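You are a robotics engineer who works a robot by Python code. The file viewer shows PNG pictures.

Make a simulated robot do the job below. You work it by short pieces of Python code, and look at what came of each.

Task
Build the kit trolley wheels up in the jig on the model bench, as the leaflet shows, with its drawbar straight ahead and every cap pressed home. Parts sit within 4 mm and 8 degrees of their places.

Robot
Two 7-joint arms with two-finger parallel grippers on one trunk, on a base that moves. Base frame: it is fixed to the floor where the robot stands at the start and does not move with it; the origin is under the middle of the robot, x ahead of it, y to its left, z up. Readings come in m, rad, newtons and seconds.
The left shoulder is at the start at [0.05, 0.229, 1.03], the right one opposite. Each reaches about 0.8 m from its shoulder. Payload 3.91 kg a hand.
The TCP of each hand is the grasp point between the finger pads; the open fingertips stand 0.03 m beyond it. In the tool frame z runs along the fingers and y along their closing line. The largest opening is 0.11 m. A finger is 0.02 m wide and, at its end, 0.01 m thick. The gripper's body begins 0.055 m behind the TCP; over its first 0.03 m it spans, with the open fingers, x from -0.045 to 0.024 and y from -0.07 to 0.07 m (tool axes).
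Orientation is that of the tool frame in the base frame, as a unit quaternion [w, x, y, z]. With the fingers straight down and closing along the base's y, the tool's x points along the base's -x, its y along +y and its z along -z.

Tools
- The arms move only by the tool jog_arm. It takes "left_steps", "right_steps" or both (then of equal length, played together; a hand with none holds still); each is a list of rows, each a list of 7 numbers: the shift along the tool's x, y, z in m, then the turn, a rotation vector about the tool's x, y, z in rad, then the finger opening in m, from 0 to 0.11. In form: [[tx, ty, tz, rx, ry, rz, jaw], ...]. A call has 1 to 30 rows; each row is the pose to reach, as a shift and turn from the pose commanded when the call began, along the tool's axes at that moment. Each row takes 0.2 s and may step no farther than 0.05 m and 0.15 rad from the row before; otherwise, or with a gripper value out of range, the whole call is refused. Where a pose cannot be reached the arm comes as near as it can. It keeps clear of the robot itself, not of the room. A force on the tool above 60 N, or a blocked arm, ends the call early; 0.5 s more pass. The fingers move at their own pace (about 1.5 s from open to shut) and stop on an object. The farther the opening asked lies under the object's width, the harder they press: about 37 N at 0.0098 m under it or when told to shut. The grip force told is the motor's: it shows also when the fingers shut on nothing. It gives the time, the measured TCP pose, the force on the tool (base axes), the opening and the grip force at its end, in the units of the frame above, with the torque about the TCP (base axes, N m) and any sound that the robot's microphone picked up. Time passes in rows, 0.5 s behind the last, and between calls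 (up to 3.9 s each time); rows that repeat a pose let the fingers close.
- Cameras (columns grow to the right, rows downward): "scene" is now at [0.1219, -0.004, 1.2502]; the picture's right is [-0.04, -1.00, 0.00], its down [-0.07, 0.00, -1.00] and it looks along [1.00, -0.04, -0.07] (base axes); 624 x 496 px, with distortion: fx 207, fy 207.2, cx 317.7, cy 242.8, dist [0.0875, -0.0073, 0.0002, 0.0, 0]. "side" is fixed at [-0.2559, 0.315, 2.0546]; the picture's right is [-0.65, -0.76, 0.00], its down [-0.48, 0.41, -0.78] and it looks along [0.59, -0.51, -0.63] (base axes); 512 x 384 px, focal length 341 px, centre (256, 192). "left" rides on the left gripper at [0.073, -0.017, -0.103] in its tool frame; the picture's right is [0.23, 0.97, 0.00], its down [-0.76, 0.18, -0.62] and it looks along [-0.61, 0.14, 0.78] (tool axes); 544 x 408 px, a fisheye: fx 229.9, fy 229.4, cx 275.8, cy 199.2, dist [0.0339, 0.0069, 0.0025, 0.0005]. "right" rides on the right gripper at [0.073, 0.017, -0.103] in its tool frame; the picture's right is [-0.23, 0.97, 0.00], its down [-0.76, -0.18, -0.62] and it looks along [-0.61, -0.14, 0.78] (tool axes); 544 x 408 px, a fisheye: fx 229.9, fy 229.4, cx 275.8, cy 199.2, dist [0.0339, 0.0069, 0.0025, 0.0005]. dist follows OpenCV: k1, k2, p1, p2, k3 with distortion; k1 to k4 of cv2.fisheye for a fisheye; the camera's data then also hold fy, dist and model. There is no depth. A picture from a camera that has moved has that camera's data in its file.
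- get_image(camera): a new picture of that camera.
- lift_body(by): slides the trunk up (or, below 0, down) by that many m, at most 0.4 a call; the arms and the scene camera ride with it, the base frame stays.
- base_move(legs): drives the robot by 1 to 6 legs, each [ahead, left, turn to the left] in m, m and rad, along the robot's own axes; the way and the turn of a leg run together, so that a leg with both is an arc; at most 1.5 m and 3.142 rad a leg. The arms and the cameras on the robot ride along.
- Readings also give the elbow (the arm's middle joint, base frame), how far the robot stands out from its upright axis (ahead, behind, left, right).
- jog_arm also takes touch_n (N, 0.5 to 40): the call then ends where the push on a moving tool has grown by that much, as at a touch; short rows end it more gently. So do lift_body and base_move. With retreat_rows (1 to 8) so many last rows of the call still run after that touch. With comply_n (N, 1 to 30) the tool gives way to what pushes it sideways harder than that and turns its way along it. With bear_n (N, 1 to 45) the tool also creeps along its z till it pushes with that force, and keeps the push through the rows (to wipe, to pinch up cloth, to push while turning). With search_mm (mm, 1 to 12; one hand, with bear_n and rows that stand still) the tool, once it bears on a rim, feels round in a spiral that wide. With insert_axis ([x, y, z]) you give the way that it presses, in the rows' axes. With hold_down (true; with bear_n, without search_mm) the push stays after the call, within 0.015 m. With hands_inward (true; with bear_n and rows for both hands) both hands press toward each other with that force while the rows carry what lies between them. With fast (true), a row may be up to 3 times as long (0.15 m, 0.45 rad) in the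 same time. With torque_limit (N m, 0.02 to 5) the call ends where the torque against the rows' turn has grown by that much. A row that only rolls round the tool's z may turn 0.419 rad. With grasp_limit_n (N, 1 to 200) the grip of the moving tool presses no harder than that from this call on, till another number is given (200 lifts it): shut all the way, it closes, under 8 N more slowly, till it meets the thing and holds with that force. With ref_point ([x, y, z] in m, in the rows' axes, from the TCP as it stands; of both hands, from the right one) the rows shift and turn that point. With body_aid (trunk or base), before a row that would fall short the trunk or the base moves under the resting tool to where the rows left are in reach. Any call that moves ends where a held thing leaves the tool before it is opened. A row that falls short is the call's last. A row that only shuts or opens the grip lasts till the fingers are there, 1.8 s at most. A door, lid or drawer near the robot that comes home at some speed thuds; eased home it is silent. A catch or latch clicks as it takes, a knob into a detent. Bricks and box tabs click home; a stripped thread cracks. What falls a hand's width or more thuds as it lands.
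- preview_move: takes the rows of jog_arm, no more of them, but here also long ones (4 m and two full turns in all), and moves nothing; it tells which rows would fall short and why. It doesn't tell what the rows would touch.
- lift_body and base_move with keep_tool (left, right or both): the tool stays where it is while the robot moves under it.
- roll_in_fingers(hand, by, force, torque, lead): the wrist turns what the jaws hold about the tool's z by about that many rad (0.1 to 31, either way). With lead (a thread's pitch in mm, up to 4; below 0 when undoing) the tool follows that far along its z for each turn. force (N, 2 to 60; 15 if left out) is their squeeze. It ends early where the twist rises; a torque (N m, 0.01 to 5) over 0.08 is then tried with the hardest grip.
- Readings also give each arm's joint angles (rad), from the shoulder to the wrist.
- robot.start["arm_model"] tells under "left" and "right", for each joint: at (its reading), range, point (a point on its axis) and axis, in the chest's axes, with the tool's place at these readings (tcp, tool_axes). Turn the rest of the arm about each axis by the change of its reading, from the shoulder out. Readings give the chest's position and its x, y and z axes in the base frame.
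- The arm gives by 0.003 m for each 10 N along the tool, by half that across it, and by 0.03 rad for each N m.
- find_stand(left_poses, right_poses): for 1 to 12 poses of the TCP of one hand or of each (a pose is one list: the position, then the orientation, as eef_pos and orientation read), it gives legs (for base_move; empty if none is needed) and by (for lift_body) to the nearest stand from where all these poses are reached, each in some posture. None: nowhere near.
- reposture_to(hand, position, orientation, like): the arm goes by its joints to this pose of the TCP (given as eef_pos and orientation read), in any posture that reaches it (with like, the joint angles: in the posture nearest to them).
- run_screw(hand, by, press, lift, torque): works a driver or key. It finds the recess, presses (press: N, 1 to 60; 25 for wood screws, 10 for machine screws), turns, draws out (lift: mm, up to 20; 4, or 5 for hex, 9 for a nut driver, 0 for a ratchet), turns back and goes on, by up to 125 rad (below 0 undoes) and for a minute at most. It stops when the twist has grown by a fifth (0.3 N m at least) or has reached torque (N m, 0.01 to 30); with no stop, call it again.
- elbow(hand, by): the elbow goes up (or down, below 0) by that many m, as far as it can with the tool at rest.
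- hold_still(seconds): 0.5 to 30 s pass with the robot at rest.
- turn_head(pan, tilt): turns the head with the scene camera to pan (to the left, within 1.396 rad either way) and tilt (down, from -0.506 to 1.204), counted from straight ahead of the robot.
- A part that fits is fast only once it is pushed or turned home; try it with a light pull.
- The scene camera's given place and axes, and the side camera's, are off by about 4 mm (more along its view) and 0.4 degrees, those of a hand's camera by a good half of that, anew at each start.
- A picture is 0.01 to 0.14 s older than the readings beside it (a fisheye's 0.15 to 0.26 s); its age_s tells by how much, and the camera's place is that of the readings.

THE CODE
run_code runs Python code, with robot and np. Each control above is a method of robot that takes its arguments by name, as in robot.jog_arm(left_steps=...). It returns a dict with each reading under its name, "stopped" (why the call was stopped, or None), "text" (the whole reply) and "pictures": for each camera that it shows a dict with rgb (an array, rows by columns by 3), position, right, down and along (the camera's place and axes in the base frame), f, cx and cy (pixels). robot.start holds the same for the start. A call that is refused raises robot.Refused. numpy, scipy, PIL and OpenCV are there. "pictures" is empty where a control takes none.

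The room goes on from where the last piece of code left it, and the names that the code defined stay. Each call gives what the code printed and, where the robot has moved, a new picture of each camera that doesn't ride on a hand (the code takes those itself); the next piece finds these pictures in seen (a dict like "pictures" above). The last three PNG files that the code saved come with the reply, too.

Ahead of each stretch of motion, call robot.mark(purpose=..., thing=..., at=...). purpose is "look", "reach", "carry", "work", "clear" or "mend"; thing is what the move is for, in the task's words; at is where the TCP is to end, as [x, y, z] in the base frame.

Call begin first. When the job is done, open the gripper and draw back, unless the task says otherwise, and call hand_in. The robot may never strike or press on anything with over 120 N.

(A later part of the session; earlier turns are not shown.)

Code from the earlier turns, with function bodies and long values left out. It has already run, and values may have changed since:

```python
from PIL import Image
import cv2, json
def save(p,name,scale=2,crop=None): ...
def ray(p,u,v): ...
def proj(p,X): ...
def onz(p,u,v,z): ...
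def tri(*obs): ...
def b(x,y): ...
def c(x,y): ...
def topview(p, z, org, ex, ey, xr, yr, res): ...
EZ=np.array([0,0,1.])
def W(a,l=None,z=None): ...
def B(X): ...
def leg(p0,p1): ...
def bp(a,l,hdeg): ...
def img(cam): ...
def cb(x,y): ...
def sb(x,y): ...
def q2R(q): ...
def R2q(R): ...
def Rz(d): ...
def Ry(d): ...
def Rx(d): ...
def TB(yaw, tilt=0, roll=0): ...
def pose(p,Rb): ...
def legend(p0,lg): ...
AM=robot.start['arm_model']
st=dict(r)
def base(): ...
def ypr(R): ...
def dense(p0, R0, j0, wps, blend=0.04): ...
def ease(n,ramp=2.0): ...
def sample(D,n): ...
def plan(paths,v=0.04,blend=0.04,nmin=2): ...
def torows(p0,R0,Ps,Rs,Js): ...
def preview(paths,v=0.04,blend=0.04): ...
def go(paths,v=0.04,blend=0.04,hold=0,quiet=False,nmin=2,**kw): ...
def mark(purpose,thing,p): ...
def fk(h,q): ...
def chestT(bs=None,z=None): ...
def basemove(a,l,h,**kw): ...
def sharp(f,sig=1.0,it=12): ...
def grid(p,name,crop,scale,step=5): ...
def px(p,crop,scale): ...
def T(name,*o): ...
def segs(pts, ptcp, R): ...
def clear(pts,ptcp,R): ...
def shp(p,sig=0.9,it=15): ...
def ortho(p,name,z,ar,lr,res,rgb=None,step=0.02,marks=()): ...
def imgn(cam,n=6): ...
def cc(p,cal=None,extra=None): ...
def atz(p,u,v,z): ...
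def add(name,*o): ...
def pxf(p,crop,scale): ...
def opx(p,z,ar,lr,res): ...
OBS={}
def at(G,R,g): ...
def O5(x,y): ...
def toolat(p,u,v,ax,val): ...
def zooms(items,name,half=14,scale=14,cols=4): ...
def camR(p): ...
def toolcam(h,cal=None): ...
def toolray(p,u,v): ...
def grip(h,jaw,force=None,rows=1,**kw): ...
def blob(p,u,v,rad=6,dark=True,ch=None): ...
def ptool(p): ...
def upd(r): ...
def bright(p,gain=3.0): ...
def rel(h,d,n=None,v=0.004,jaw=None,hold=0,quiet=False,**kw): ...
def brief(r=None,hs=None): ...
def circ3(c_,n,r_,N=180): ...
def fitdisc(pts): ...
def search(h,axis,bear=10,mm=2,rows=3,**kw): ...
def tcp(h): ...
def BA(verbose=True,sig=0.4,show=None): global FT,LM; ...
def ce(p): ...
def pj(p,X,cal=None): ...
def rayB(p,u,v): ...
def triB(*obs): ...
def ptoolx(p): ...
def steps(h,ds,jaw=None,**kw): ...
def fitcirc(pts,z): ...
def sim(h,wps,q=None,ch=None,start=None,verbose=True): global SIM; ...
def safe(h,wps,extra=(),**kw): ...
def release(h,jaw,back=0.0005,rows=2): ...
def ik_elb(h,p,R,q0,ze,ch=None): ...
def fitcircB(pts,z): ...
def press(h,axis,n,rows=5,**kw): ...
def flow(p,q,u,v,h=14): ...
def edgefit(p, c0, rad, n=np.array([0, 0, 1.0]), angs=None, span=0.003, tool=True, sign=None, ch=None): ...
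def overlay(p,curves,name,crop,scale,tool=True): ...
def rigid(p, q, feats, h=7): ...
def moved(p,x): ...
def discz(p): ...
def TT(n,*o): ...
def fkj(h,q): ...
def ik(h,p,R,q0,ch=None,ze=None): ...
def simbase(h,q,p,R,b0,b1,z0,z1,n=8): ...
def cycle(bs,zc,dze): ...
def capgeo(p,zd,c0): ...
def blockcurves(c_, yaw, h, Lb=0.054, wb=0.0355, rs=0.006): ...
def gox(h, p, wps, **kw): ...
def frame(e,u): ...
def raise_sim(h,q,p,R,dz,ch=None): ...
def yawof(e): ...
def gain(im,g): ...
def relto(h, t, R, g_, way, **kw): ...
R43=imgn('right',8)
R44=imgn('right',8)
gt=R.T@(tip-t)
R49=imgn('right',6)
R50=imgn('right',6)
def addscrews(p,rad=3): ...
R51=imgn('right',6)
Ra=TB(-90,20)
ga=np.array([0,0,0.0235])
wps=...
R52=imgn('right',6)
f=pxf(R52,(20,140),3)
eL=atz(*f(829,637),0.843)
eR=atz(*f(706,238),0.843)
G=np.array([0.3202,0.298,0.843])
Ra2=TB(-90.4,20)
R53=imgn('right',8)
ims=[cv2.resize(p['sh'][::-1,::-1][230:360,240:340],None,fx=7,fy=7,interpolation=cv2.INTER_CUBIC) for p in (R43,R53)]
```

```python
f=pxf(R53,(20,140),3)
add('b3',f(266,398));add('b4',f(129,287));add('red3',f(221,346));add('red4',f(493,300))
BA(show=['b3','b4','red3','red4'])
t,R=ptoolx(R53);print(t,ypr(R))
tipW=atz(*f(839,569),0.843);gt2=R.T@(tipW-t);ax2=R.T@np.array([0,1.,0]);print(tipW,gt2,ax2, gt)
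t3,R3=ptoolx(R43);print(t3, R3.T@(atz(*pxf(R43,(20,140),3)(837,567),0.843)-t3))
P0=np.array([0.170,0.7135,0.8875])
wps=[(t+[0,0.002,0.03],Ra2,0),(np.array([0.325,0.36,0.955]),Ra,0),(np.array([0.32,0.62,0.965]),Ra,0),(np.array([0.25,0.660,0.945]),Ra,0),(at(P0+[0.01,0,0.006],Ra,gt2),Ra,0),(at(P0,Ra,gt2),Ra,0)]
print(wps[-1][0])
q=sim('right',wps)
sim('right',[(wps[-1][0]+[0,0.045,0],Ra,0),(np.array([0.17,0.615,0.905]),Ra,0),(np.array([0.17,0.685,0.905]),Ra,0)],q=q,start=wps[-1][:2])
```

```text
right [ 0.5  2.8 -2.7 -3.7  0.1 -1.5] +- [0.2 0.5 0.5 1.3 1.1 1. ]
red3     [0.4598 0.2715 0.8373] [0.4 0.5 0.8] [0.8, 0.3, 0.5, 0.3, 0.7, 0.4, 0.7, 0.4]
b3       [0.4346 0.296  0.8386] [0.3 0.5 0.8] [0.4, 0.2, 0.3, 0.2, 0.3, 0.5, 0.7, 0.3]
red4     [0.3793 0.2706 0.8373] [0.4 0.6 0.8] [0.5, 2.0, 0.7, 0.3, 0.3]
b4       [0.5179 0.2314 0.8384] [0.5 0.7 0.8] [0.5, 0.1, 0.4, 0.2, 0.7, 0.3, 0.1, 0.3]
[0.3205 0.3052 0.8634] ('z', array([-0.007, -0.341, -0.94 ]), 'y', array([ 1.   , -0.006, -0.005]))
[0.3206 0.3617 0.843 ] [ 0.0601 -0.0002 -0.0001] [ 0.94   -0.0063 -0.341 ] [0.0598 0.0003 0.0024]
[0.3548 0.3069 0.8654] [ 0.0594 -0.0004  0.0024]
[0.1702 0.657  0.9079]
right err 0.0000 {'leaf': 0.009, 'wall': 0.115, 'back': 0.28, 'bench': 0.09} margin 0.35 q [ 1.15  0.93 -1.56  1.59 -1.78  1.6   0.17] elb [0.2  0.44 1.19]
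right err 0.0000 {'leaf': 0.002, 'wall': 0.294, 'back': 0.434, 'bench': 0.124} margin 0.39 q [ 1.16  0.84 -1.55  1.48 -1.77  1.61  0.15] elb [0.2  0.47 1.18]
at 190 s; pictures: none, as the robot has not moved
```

```python
print(np.array(AM['right']['range']).round(2).tolist())
print(chestT(), fkj('right',np.array(st['right_joint angles']))[2].round(3))
w1=wps[:3]+[(np.array([0.27,0.657,0.95]),Ra,0)]
q=sim('right',w1)
for dz in (0.03,0.05,0.07):
    q2=raise_sim('right',q,*w1[-1][:2],dz);print(dz,q2.round(2))
    q3=sim('right',wps[4:]+[(wps[-1][0]+[0,0.045,0],Ra,0),(np.array([0.17,0.612,0.905]),Ra,0),(np.array([0.17,0.685,0.905]),Ra,0)],q=q2,start=w1[-1][:2])
```

```text
[[-1.15, 2.97], [-0.4, 2.57], [-2.57, 2.57], [0.03, 2.51], [-2.86, 2.86], [-2.01, 2.01], [-3.0, 3.0]]
(array([-0.3177,  0.4703,  1.268 ]), array([[ 0.5009, -0.8655,  0.    ],
       [ 0.8655,  0.5009,  0.    ],
       [ 0.    ,  0.    ,  1.    ]])) [[ 0.05  -0.165  0.   ]
 [ 0.05  -0.229  0.   ]
 [ 0.044 -0.322  0.004]
 [ 0.042 -0.54  -0.002]
 [ 0.102 -0.573 -0.072]
 [ 0.234 -0.603 -0.225]
 [ 0.217 -0.612 -0.276]]
right err 0.0000 {'leaf': 0.036, 'wall': 0.115, 'back': 0.28, 'bench': 0.09} margin 0.35 q [ 1.25  0.95 -1.53  1.32 -1.75  1.66 -0.14] elb [0.21 0.44 1.21]
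0.03 [ 1.44  0.94 -1.83  1.32 -1.6   1.55 -0.13]
right err 0.0000 {'leaf': 0.016, 'wall': 0.294, 'back': 0.342, 'bench': 0.124} margin 0.47 q [ 1.35  0.82 -1.85  1.48 -1.63  1.47  0.17] elb [0.2  0.48 1.21]
0.05 [ 1.56  0.92 -2.03  1.32 -1.5   1.47 -0.13]
right err 0.0000 {'leaf': 0.026, 'wall': 0.294, 'back': 0.342, 'bench': 0.124} margin 0.48 q [ 1.48  0.79 -2.04  1.48 -1.53  1.38  0.17] elb [0.2  0.49 1.24]
0.07 [ 1.67  0.87 -2.22  1.32 -1.4   1.38 -0.14]
right err 0.0000 {'leaf': 0.037, 'wall': 0.294, 'back': 0.342, 'bench': 0.124} margin 0.28 q [ 1.59  0.74 -2.22  1.48 -1.42  1.28  0.16] elb [0.2  0.51 1.26]
at 190 s; pictures: none, as the robot has not moved
```

```python
def cylo(c,r,h,rb=None):
    out=[circ3(c,EZ,r,60),circ3(c-[0,0,h],EZ,r,60)]
    if rb: out.append(circ3(c,EZ,rb,30))
    return out
ims=[]
for p,crop in ((R53,(75,240,135,300)),(R52,(92,262,152,322))):
    ims.append(overlay(p,cylo(LM['b3'],0.007,0.012,0.0035)+cylo(LM['red3'],0.008,0.0105),None,crop,13,tool=False))
Image.fromarray(np.hstack(ims)).save('a.png')
```

```text
at 190 s; pictures: a.png
```

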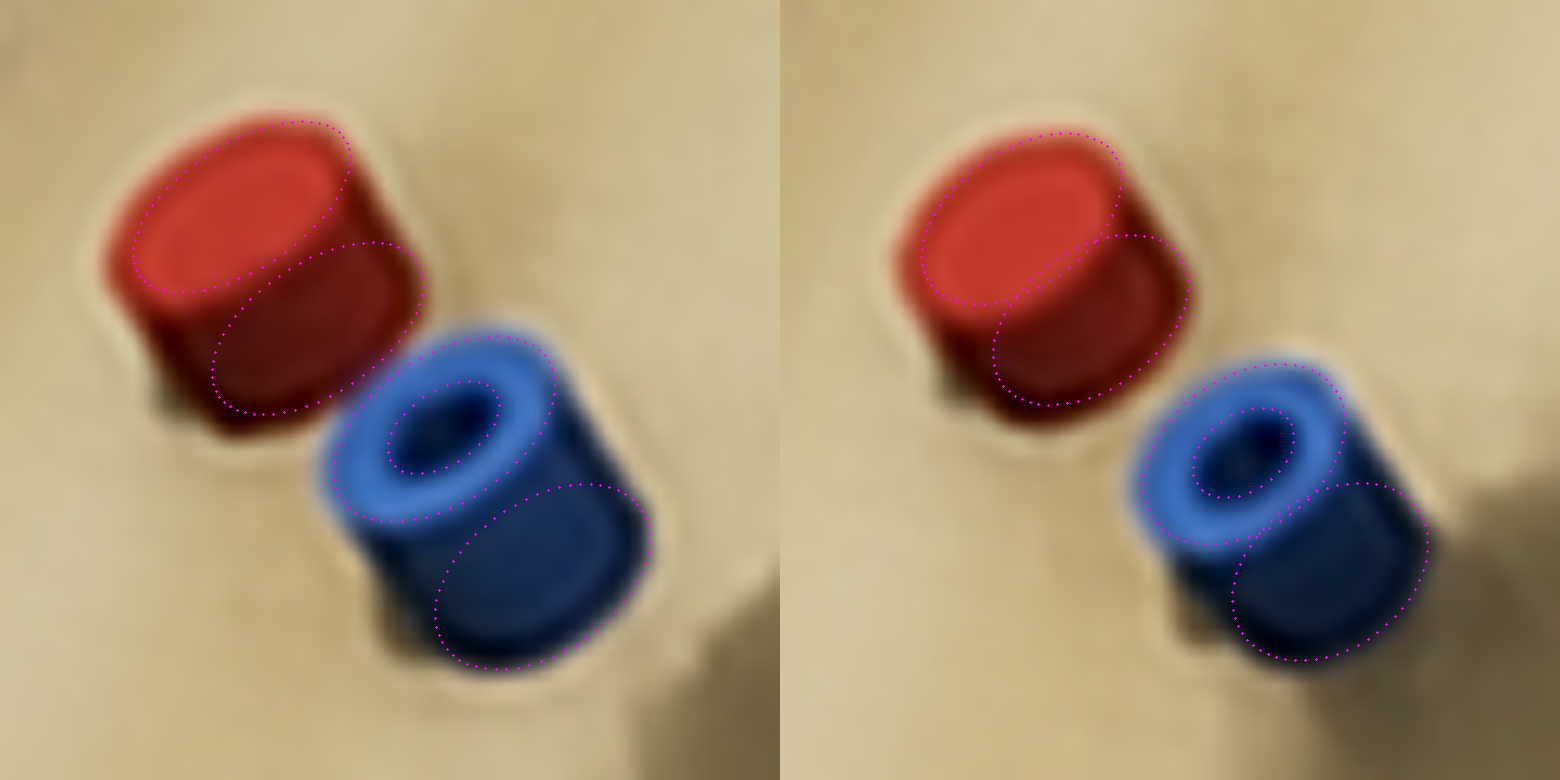

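```python
mark('carry','axle',at([0.170,0.757,0.8865],Ra,gt2))
t,R=tcp('right')
w1=[(t+[0,0.002,0.03],Ra2,0),(np.array([0.325,0.36,0.955]),Ra,0),(np.array([0.315,0.60,0.96]),Ra,0),(np.array([0.255,0.657,0.945]),Ra,0)]
safe('right',w1,v=0.04,blend=0.04)
r=upd(robot.elbow(hand='right',by=0.06));brief(r);print(st['right_joint angles'])
R54=imgn('right',8)
save(R54['sh'][::-1,::-1],'a.png',3,(20,140,524,408))
```

```text
right err 0.0000 {'leaf': 0.036, 'wall': 0.114, 'back': 0.281, 'bench': 0.09} margin 0.36 q [ 1.24  0.96 -1.53  1.37 -1.75  1.65 -0.09] elb [0.21 0.44 1.21]
t 193.2 
  right [0.2556 0.6568 0.9464] z [-0.001 -0.34  -0.941] y [ 1.     0.001 -0.001] w 0.0051 g 15.6 F [-0.3  0.1 -0.3] elb [0.21 0.44 1.22]
t 194.5 
  right [0.2559 0.6564 0.9459] z [-0.001 -0.34  -0.941] y [ 1.     0.001 -0.002] w 0.0051 g 16.2 F [-0.2  0.3  0.1] elb [0.21 0.46 1.28]
[1.614, 0.883, -2.164, 1.358, -1.442, 1.377, -0.093]
at 195 s; pictures: scene, side, a.png
```

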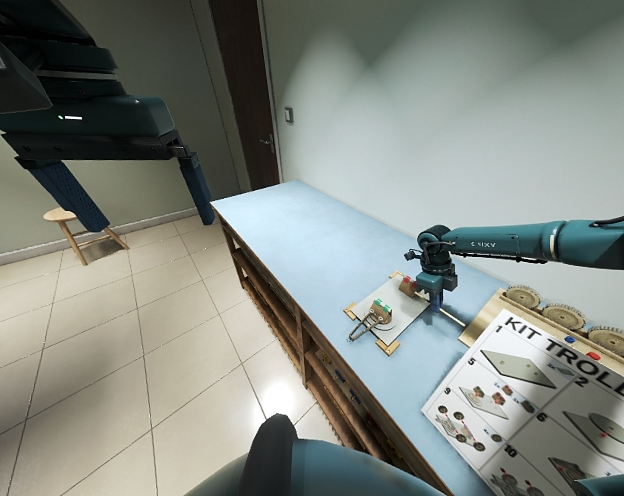

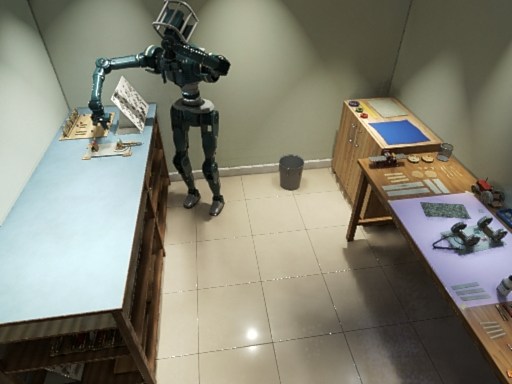

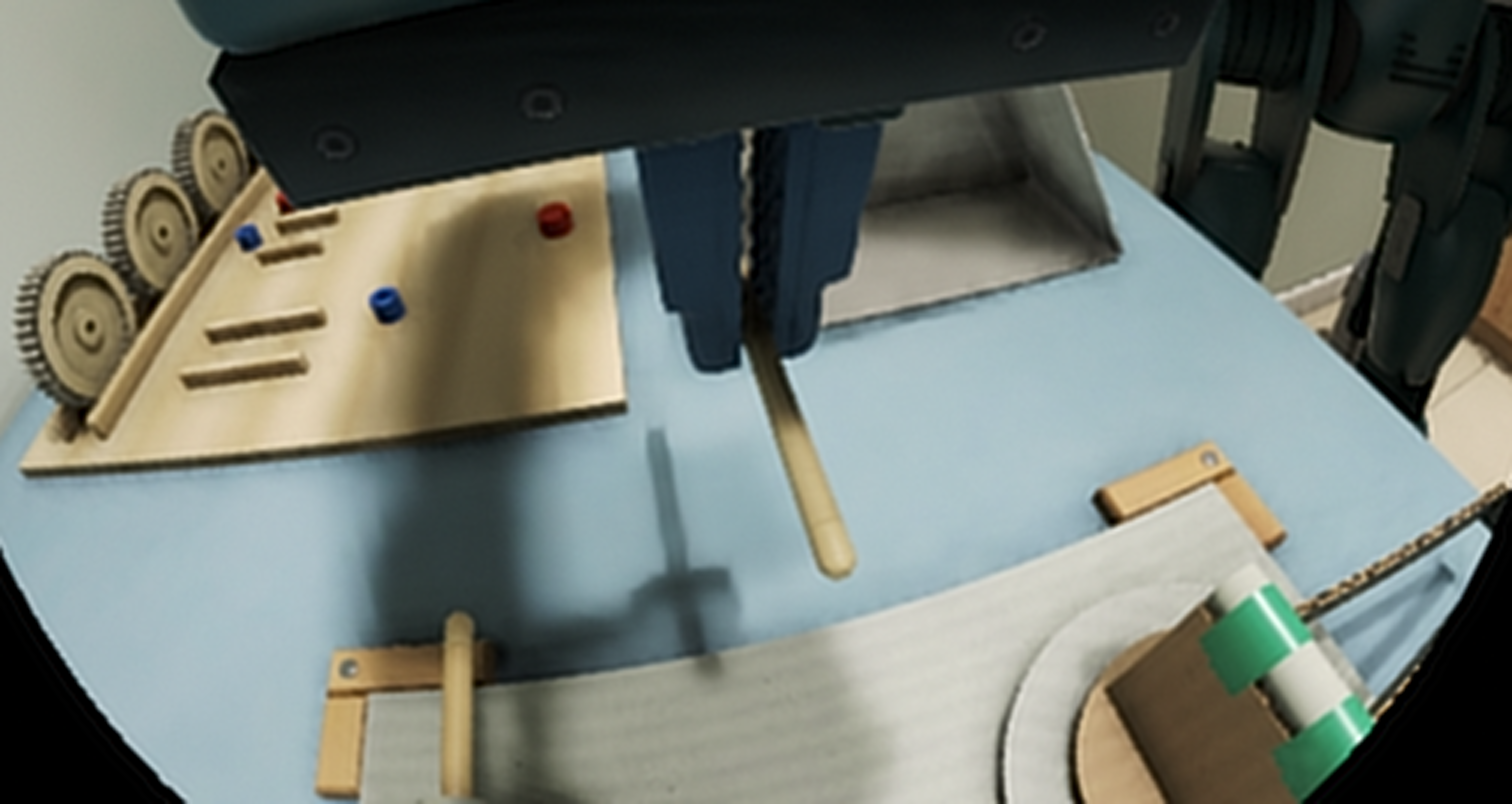

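```python
f=pxf(R54,(20,140),3)
add('sBR',f(349,668));add('sFR',f(1210,459));add('b1',f(385,297));add('red1',f(554,211));add('w1',f(90,327));add('w2',f(163,232));add('b2',f(246,232));add('w3',f(220,162))
f1=pxf(R51,(20,140),3);add('sBL',f1(597,752));add('sFL',f1(1386,444));add('sBR',f1(533,249));add('sFR',f1(1180,131))
BA(show=['sBR','sFR','b1','red1','w1','w2','b2','w3'])
def tube(c,yaw,L=0.056,r=0.007):
    d=np.array([-np.sin(np.radians(yaw)),np.cos(np.radians(yaw)),0]);c=np.array(c)
    return [circ3(c+s*d*L/2,d,r,50) for s in(-1,1)]
def sil(p,c,d,r,s0,s1,n=30):
    o=B(ce(p)['position']);v=c-o;v-=d*(v@d);D=np.linalg.norm(v);v/=D;w=np.cross(d,v);k=r/D
    return [c+np.linspace(s0,s1,n)[:,None]*d+r*(sg*w*np.sqrt(1-k*k)-v*k) for sg in(-1,1)]
def cropat(p,X,half):
    u,v=pj(p,X)[0];x=int(543-u);y=int(407-v);x=min(max(x,half),544-half);y=min(max(y,half),408-half);return (x-half,y-half,x+half,y+half)
cg=np.array([0.170,0.7565,0.8865])
ims=[overlay(p,tube(cg,0)+sil(p,cg,np.array([0,1.,0]),0.007,-0.028,0.028),None,cropat(p,cg,50),7,tool=False) for p in (R49,R50,R51,R54)]
Image.fromarray(np.vstack([np.hstack(ims[:2]),np.hstack(ims[2:])])).save('a.png')
```

```text
right [ 0.6  2.9 -2.7 -3.2 -0.1 -1.7] +- [0.2 0.5 0.5 1.3 1.1 1. ]
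sFR      [0.0984 0.6736 0.827 ] [0.3 0.4 0.7] [0.1, 0.0, 0.4, 0.2, 0.2, 0.2, 0.4, 0.3]
sBR      [0.3911 0.6728 0.827 ] [0.4 0.3 0.7] [0.4, 0.6, 0.5, 0.2, 0.1, 0.2, 0.1, 0.4]
w1       [0.5609 0.5195 0.8662] [0.6 0.4 0.8] [0.1, 0.3, 0.4, 0.1, 0.2, 0.6, 0.3]
w2       [0.5608 0.4324 0.8659] [0.5 0.4 0.8] [0.1, 0.4, 0.2, 0.1, 0.4, 0.3, 0.7, 0.0]
w3       [0.5603 0.3455 0.8662] [0.6 0.6 0.8] [0.2, 0.2, 0.3, 0.4, 0.4, 0.6]
b1       [0.405  0.4948 0.8382] [0.3 0.3 0.8] [0.4, 0.4, 0.2, 0.1, 0.6, 0.0, 0.3, 0.3]
red1     [0.3212 0.4429 0.8372] [0.3 0.4 0.7] [0.3, 0.2, 0.1, 0.4, 0.7, 0.2, 0.6, 0.6]
b2       [0.5286 0.3972 0.8379] [0.4 0.4 0.8] [0.2, 0.6, 0.4, 0.6, 0.4, 0.1, 0.4]
at 195 s; pictures: a.png
```

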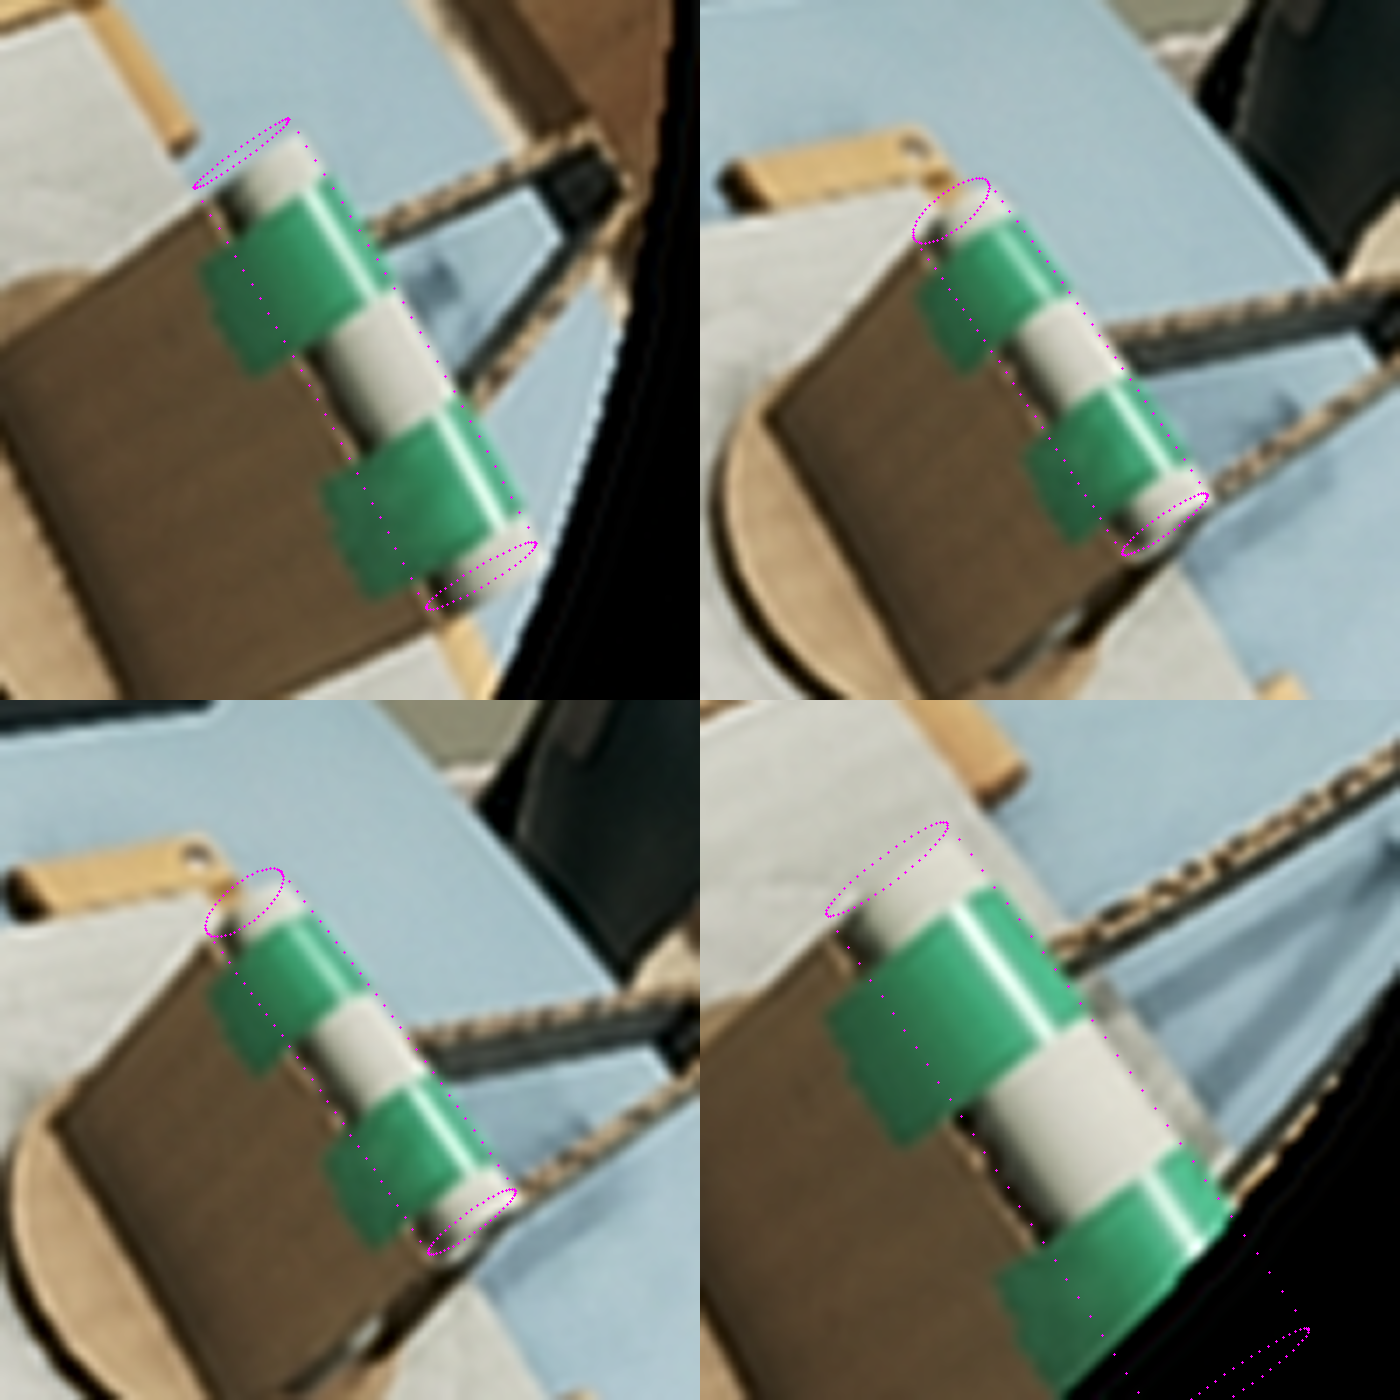

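```python
P0=np.array([0.170,0.7175,0.8868])
w2=[(at(P0+[0.02,-0.002,0.012],Ra,gt2),Ra,0),(at(P0,Ra,gt2),Ra,0)]
sim('right',w2+[(w2[-1][0]+[0,0.045,0],Ra,0),(np.array([0.17,0.612,0.905]),Ra,0),(np.array([0.17,0.685,0.905]),Ra,0)])
assert SIM['ok']
gox('right',R54,w2,v=0.025,blend=0.02)
R55=imgn('right',8)
save(R55['sh'][::-1,::-1],'a.png',3,(20,140,524,408))
```

```text
right err 0.0000 {'leaf': 0.034, 'wall': 0.294, 'back': 0.356, 'bench': 0.124} margin 0.34 q [ 1.53  0.75 -2.17  1.46 -1.46  1.29  0.16] elb [0.2  0.51 1.26]
t 196.4 
  right [0.1691 0.6608 0.9073] z [ 0.005 -0.343 -0.939] y [1.    0.003 0.004] w 0.0051 g 15.7 F [ 0.2 -0.3 -0.1] elb [0.2  0.48 1.26]
at 196 s; pictures: scene, side, a.png
```

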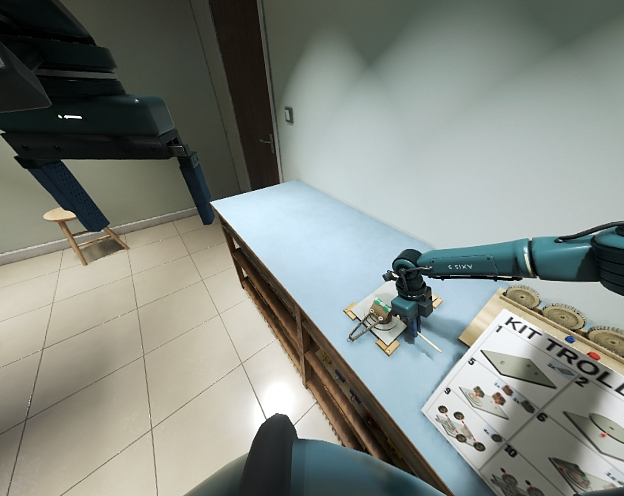

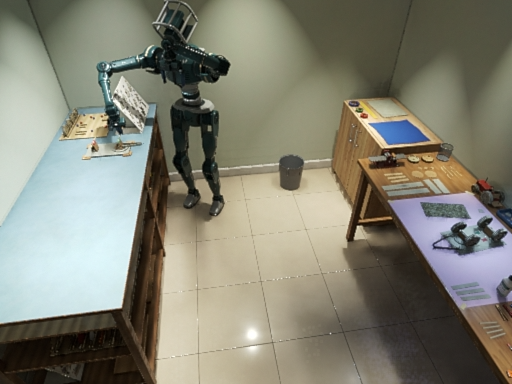

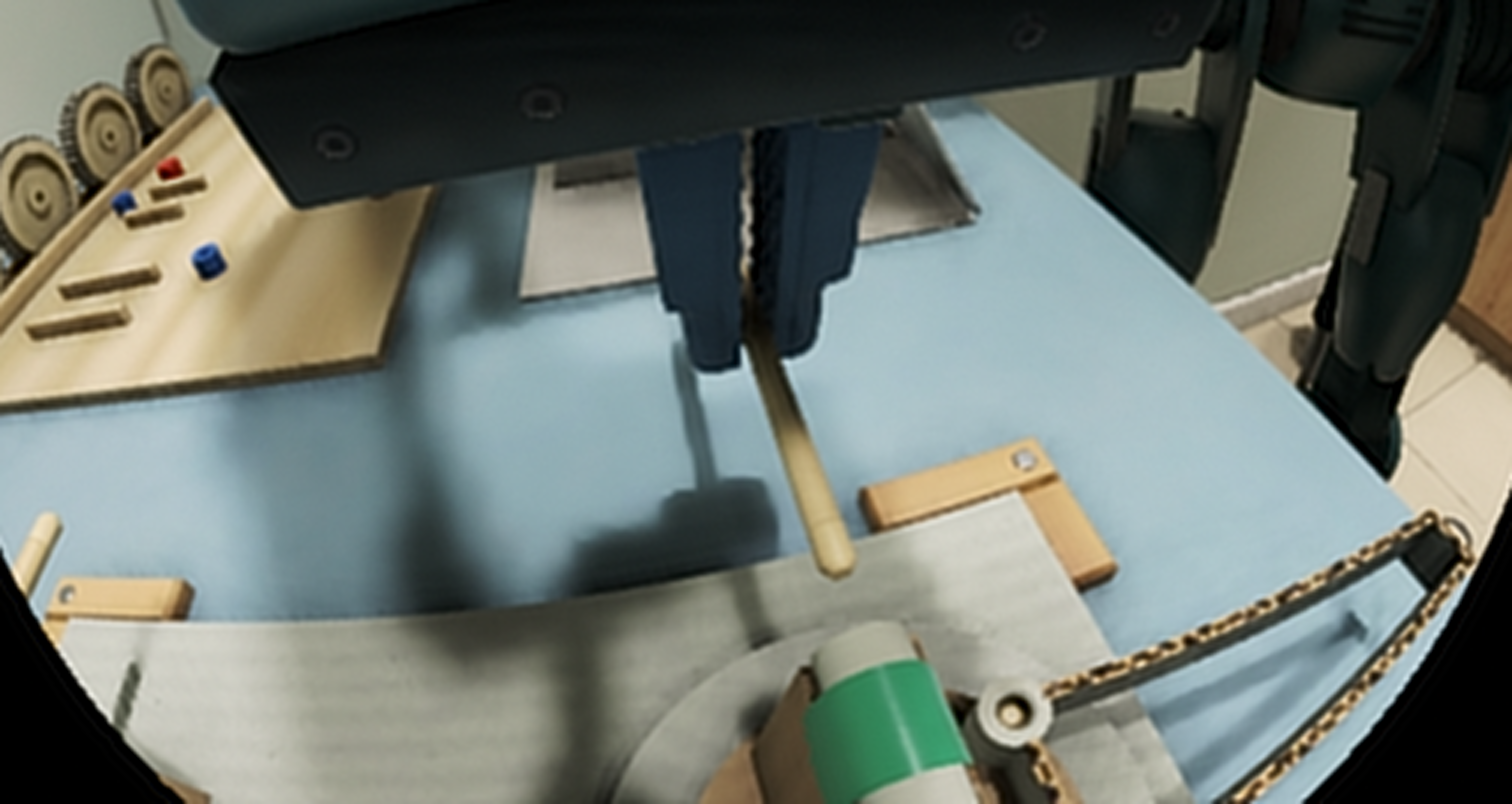

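```python
f=pxf(R55,(20,140),3)
add('sBR',f(67,595));add('sFR',f(1024,461));add('b1',f(207,251));add('w1',f(39,197));add('w2',f(109,135));add('w3',f(166,89));add('red2',f(168,162))
BA(show=['sBR','sFR','b1','w1','w2','w3','red2'])
from scipy.optimize import least_squares
def edgepts(p,c,d,r,ss,sides=(-1,1),span=0.0022,ch=None):
    # silhouette edge points of a cylinder (bench frame) at stations ss
    o=B(ce(p)['position']);v=c-o;v-=d*(v@d);D=np.linalg.norm(v);v/=D;w=np.cross(d,v);out=[]
    F=p['f32'].astype(np.float32)
    for sg in sides:
        for s in ss:
            rs=np.linspace(r-span,r+span,61);X=c+s*d+sg*rs[:,None]*w
            uv=pj(p,X).astype(np.float32);I=cv2.remap(F,uv[None,:,0],uv[None,:,1],cv2.INTER_CUBIC)[0]
            if ch is not None: I=(I@np.array(ch,np.float32))[:,None]
            gr=np.linalg.norm(np.gradient(cv2.GaussianBlur(I[None],(0,0),2)[0].reshape(61,-1),axis=0),axis=1);k=np.argmax(gr[3:-3])+3
            out.append((p,*uv[k]))
    return out
def raydist(o,c,d):
    O,V=rayB(*o);n=np.cross(V,d);n/=np.linalg.norm(n);return abs((c-O)@n)
def fitcyl(pts,c,fix_pitch=True):
    def res(x):
        d=np.array([x[2],1,0 if fix_pitch else x[4]]);d/=np.linalg.norm(d);cc_=np.array([x[0],c[1],x[1]])
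        return np.r_[[(raydist(o,cc_,d)-x[3])/0.0002 for o in pts],x[4]/0.05]
    s=least_squares(res,[c[0],c[2],0,0.005,0],loss='soft_l1',x_scale=[1e-3,1e-3,1e-2,1e-3,1e-2]);return s.x,np.std(s.fun)*0.2
EL=np.array([0,1.,0]);cr=np.array([0.329,0.7563,0.886])
pts=edgepts(R54,cr,EL,0.003,np.linspace(-0.055,-0.034,8))+edgepts(R55,cr,EL,0.003,np.linspace(-0.058,-0.052,4))+edgepts(R49,cr,EL,0.003,np.linspace(-0.05,-0.033,8))+edgepts(R50,cr,EL,0.003,np.linspace(0.04,0.056,8))+edgepts(R51,cr,EL,0.003,np.linspace(0.04,0.056,8))
print('rear axle',fitcyl(pts,cr))
ss=np.r_[np.linspace(-0.019,-0.009,4),np.linspace(0.010,0.020,4)];gch=(-1,2,-1)
pg=[]
for p in (R49,R50,R51): pg+=edgepts(p,cg,EL,0.0065,ss,sides=(1,),ch=gch)
pg+=edgepts(R54,cg,EL,0.0065,ss[:5],sides=(1,),ch=gch)
def showpts(p,pts,X,half,sc):
    cr_=cropat(p,X,half);im=overlay(p,[],None,cr_,sc)
    for q_,u,v in pts:
        if q_ is p: cv2.circle(im,tuple(int(round(k)) for k in (np.array([543-u,407-v])-cr_[:2]+.5)*sc-.5),2,(255,0,255),-1)
    return im
ims=[showpts(p,pg,cg,50,7) for p in (R49,R50,R54)]+[overlay(R55,tube(cg+[0,0.001,0],0,r=0.0063)+sil(R55,cg,EL,0.0063,-0.028,0.028),None,(255,308,355,408),7,tool=False)]
Image.fromarray(np.vstack([np.hstack(ims[:2]),np.hstack(ims[2:])])).save('a.png')
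t,R=ptoolx(R55);print(t+R@gt2,R@ax2)
```

```text
right [ 0.5  3.  -2.7 -3.3  0.1 -1.9] +- [0.2 0.5 0.5 1.2 1.  0.9]
sFR      [0.0984 0.6734 0.8272] [0.3 0.4 0.7] [0.0, 0.5, 0.2, 0.2, 0.2, 0.4, 0.3, 0.5]
sBR      [0.3912 0.6729 0.8272] [0.4 0.3 0.7] [0.6, 0.7, 0.2, 0.1, 0.2, 0.3, 0.4, 3.6]
w1       [0.5602 0.5192 0.8668] [0.6 0.4 0.8] [0.2, 0.3, 0.2, 0.1, 0.1, 0.7, 0.6, 36.2]
w2       [0.5602 0.4323 0.8665] [0.5 0.4 0.8] [0.4, 0.3, 0.1, 0.4, 0.4, 0.9, 0.2, 27.7]
w3       [0.5596 0.3459 0.8668] [0.6 0.6 0.8] [0.2, 0.2, 0.4, 0.5, 0.3, 0.6, 21.3]
b1       [0.405  0.4948 0.8384] [0.3 0.3 0.8] [0.4, 0.2, 0.1, 0.6, 0.0, 0.4, 0.4, 1.3]
red2     [0.5138 0.3541 0.8376] [0.4 0.4 0.8] [0.6, 0.6, 0.2, 0.3, 0.1, 0.1, 0.1, 2.1]
rear axle (array([ 0.3294,  0.8855, -0.0064,  0.0026,  0.    ]), np.float64(0.632852370526042))
[0.1678 0.7183 0.8861] [-0.0196  0.9998 -0.0009]
at 196 s; pictures: a.png
```

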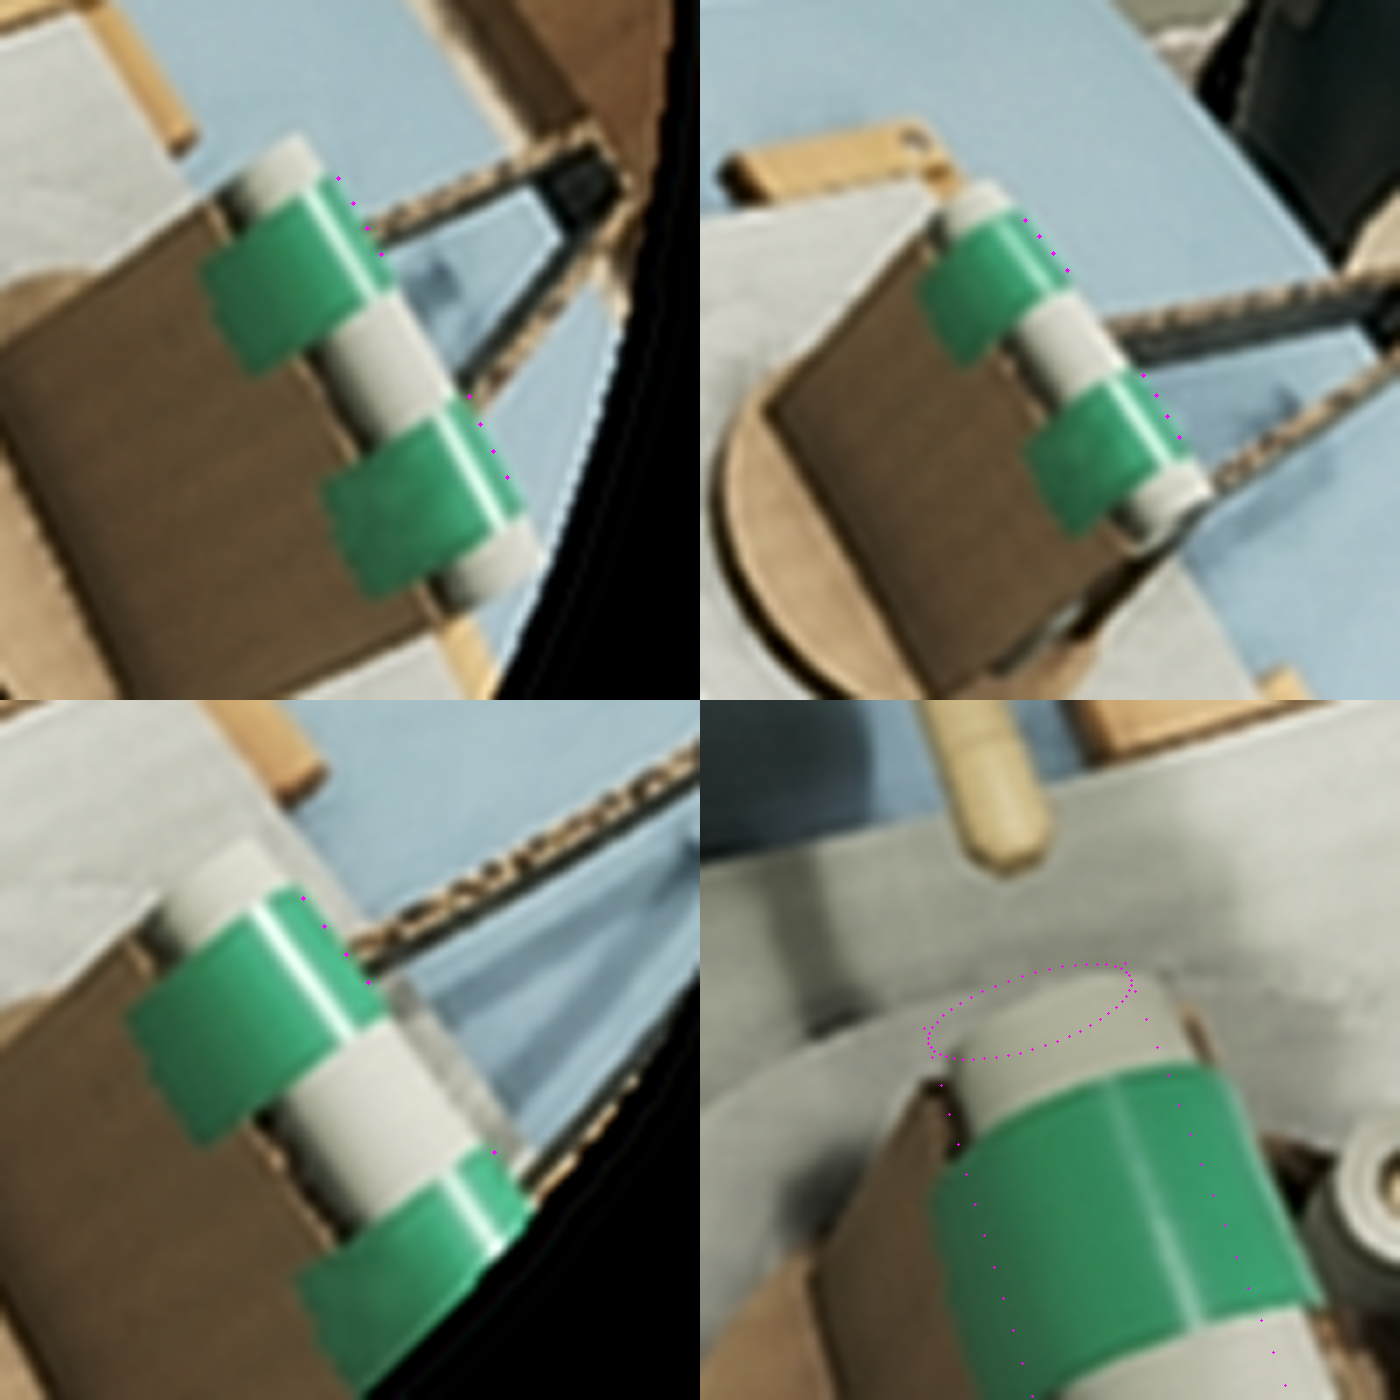

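```python
for n in ('w1','w2','w3'): OBS[n].pop()
add('w2',f(39,197));add('w3',f(109,135));add('w4',f(166,89))
BA(show=['sBR','sFR','b1','w4','w2','w3','red2'])
pts=edgepts(R54,cr,EL,0.003,np.linspace(-0.055,-0.034,8))+edgepts(R55,cr,EL,0.003,np.linspace(-0.058,-0.052,4))+edgepts(R49,cr,EL,0.003,np.linspace(-0.05,-0.033,8))+edgepts(R50,cr,EL,0.003,np.linspace(0.04,0.056,8))+edgepts(R51,cr,EL,0.003,np.linspace(0.04,0.056,8))
print('rear axle',fitcyl(pts,cr))
t,R=ptoolx(R55);print(t+R@gt2,R@ax2)
crop=(265,300,365,408)
im=overlay(R55,tube(cg+[0,0.001,0],0,r=0.0063)+sil(R55,cg,EL,0.0063,-0.028,0.028),None,crop,10,tool=False)
im2=overlay(R44,tube([0.3295,0.7563,0.8865],0,r=0.0063)+sil(R44,np.array([0.3295,0.7563,0.8865]),EL,0.0063,-0.028,0.028),None,crop,10,tool=False)
Image.fromarray(np.hstack([im,im2])).save('a.png')
t4,R4_=ptoolx(R44);print(t4+R4_@gt)
```

```text
right [ 0.6  2.9 -2.6 -2.6 -0.4 -2.2] +- [0.2 0.5 0.5 1.2 1.  0.9]
sFR      [0.0985 0.6735 0.8269] [0.3 0.4 0.7] [0.0, 0.4, 0.2, 0.2, 0.2, 0.4, 0.3, 0.2]
sBR      [0.3912 0.6729 0.8268] [0.4 0.3 0.7] [0.6, 0.6, 0.2, 0.1, 0.2, 0.2, 0.4, 0.5]
w2       [0.5609 0.4324 0.8658] [0.5 0.4 0.8] [0.4, 0.3, 0.1, 0.4, 0.3, 0.7, 0.0, 0.2]
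w3       [0.5604 0.3455 0.8661] [0.6 0.6 0.8] [0.2, 0.2, 0.3, 0.4, 0.4, 0.6, 0.2]
w4       [0.5605 0.2577 0.8661] [0.7 0.7 0.8] [0.2, 0.5, 0.5, 0.1, 0.2, 0.3, 0.8, 0.2]
b1       [0.4049 0.4948 0.8382] [0.3 0.3 0.7] [0.4, 0.2, 0.0, 0.5, 0.0, 0.3, 0.3, 0.9]
red2     [0.5138 0.354  0.8374] [0.4 0.4 0.8] [0.4, 0.5, 0.2, 0.3, 0.2, 0.1, 0.1, 0.5]
rear axle (array([ 0.3294,  0.886 , -0.0038,  0.0026,  0.    ]), np.float64(0.5807152510788719))
[0.1682 0.7178 0.8862] [-0.0087  1.      0.0027]
[0.329  0.7147 0.8855]
at 196 s; pictures: a.png
```

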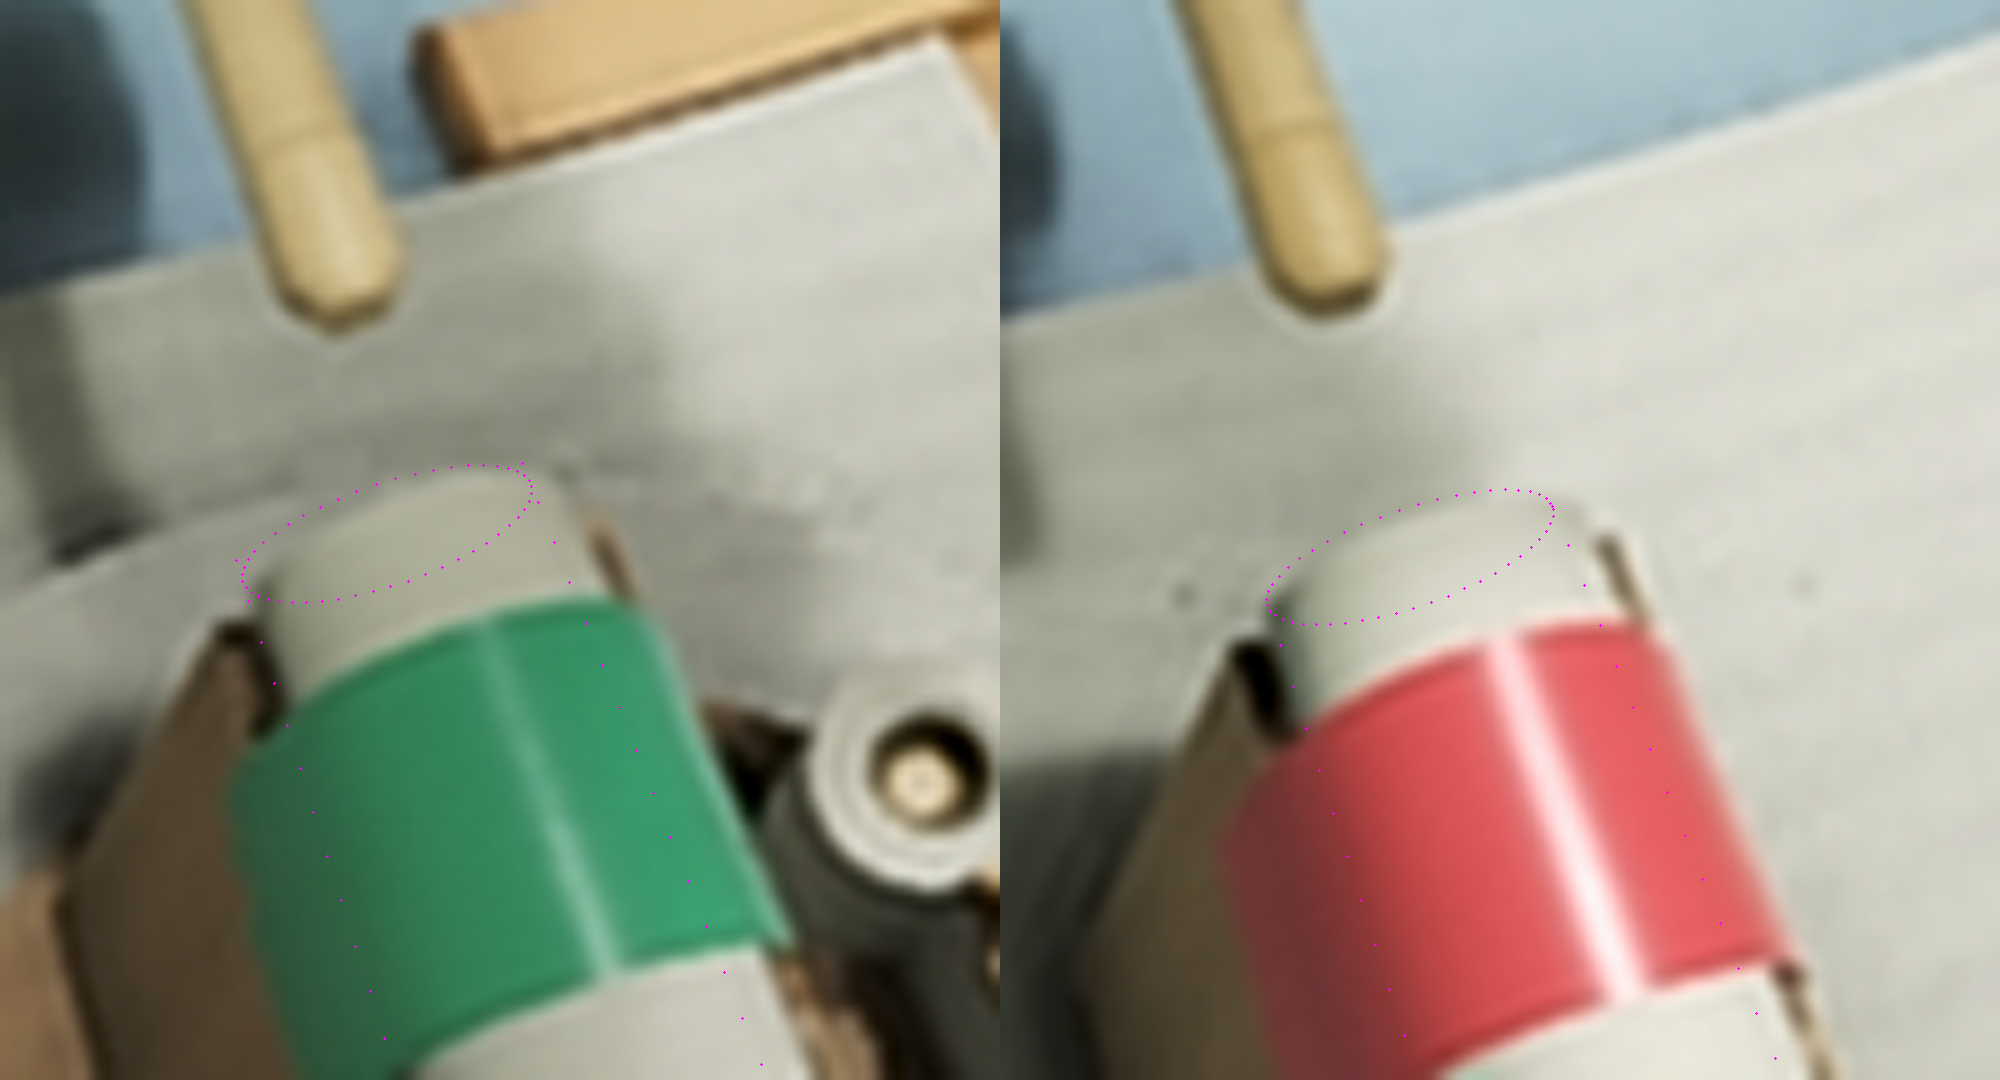

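```python
for z in (0.8855,0.8865,0.8875):
    print(z,np.mean([raydist(o,np.array([0.1692,0.7575,z]),EL) for o in pg]))
steps('right',[[0.0010,0.004,0],[0.0010,0.008,0]]+[[0.0010,0.008+0.0035*(i+1),0] for i in range(9)],touch_n=2)
R56=imgn('right',8)
save(R56['sh'][::-1,::-1],'a.png',3,(20,140,524,408))
```

```text
0.8855 0.007783628623195257
0.8865 0.007006162240262444
0.8875 0.006228695857329634
t 198.9 
  right [0.1697 0.7002 0.9071] z [ 0.006 -0.345 -0.939] y [1.    0.004 0.005] w 0.0051 g 15.8 F [ 0.7 -0.4 -0.5] elb [0.19 0.51 1.25]
at 199 s; pictures: scene, side, a.png
```

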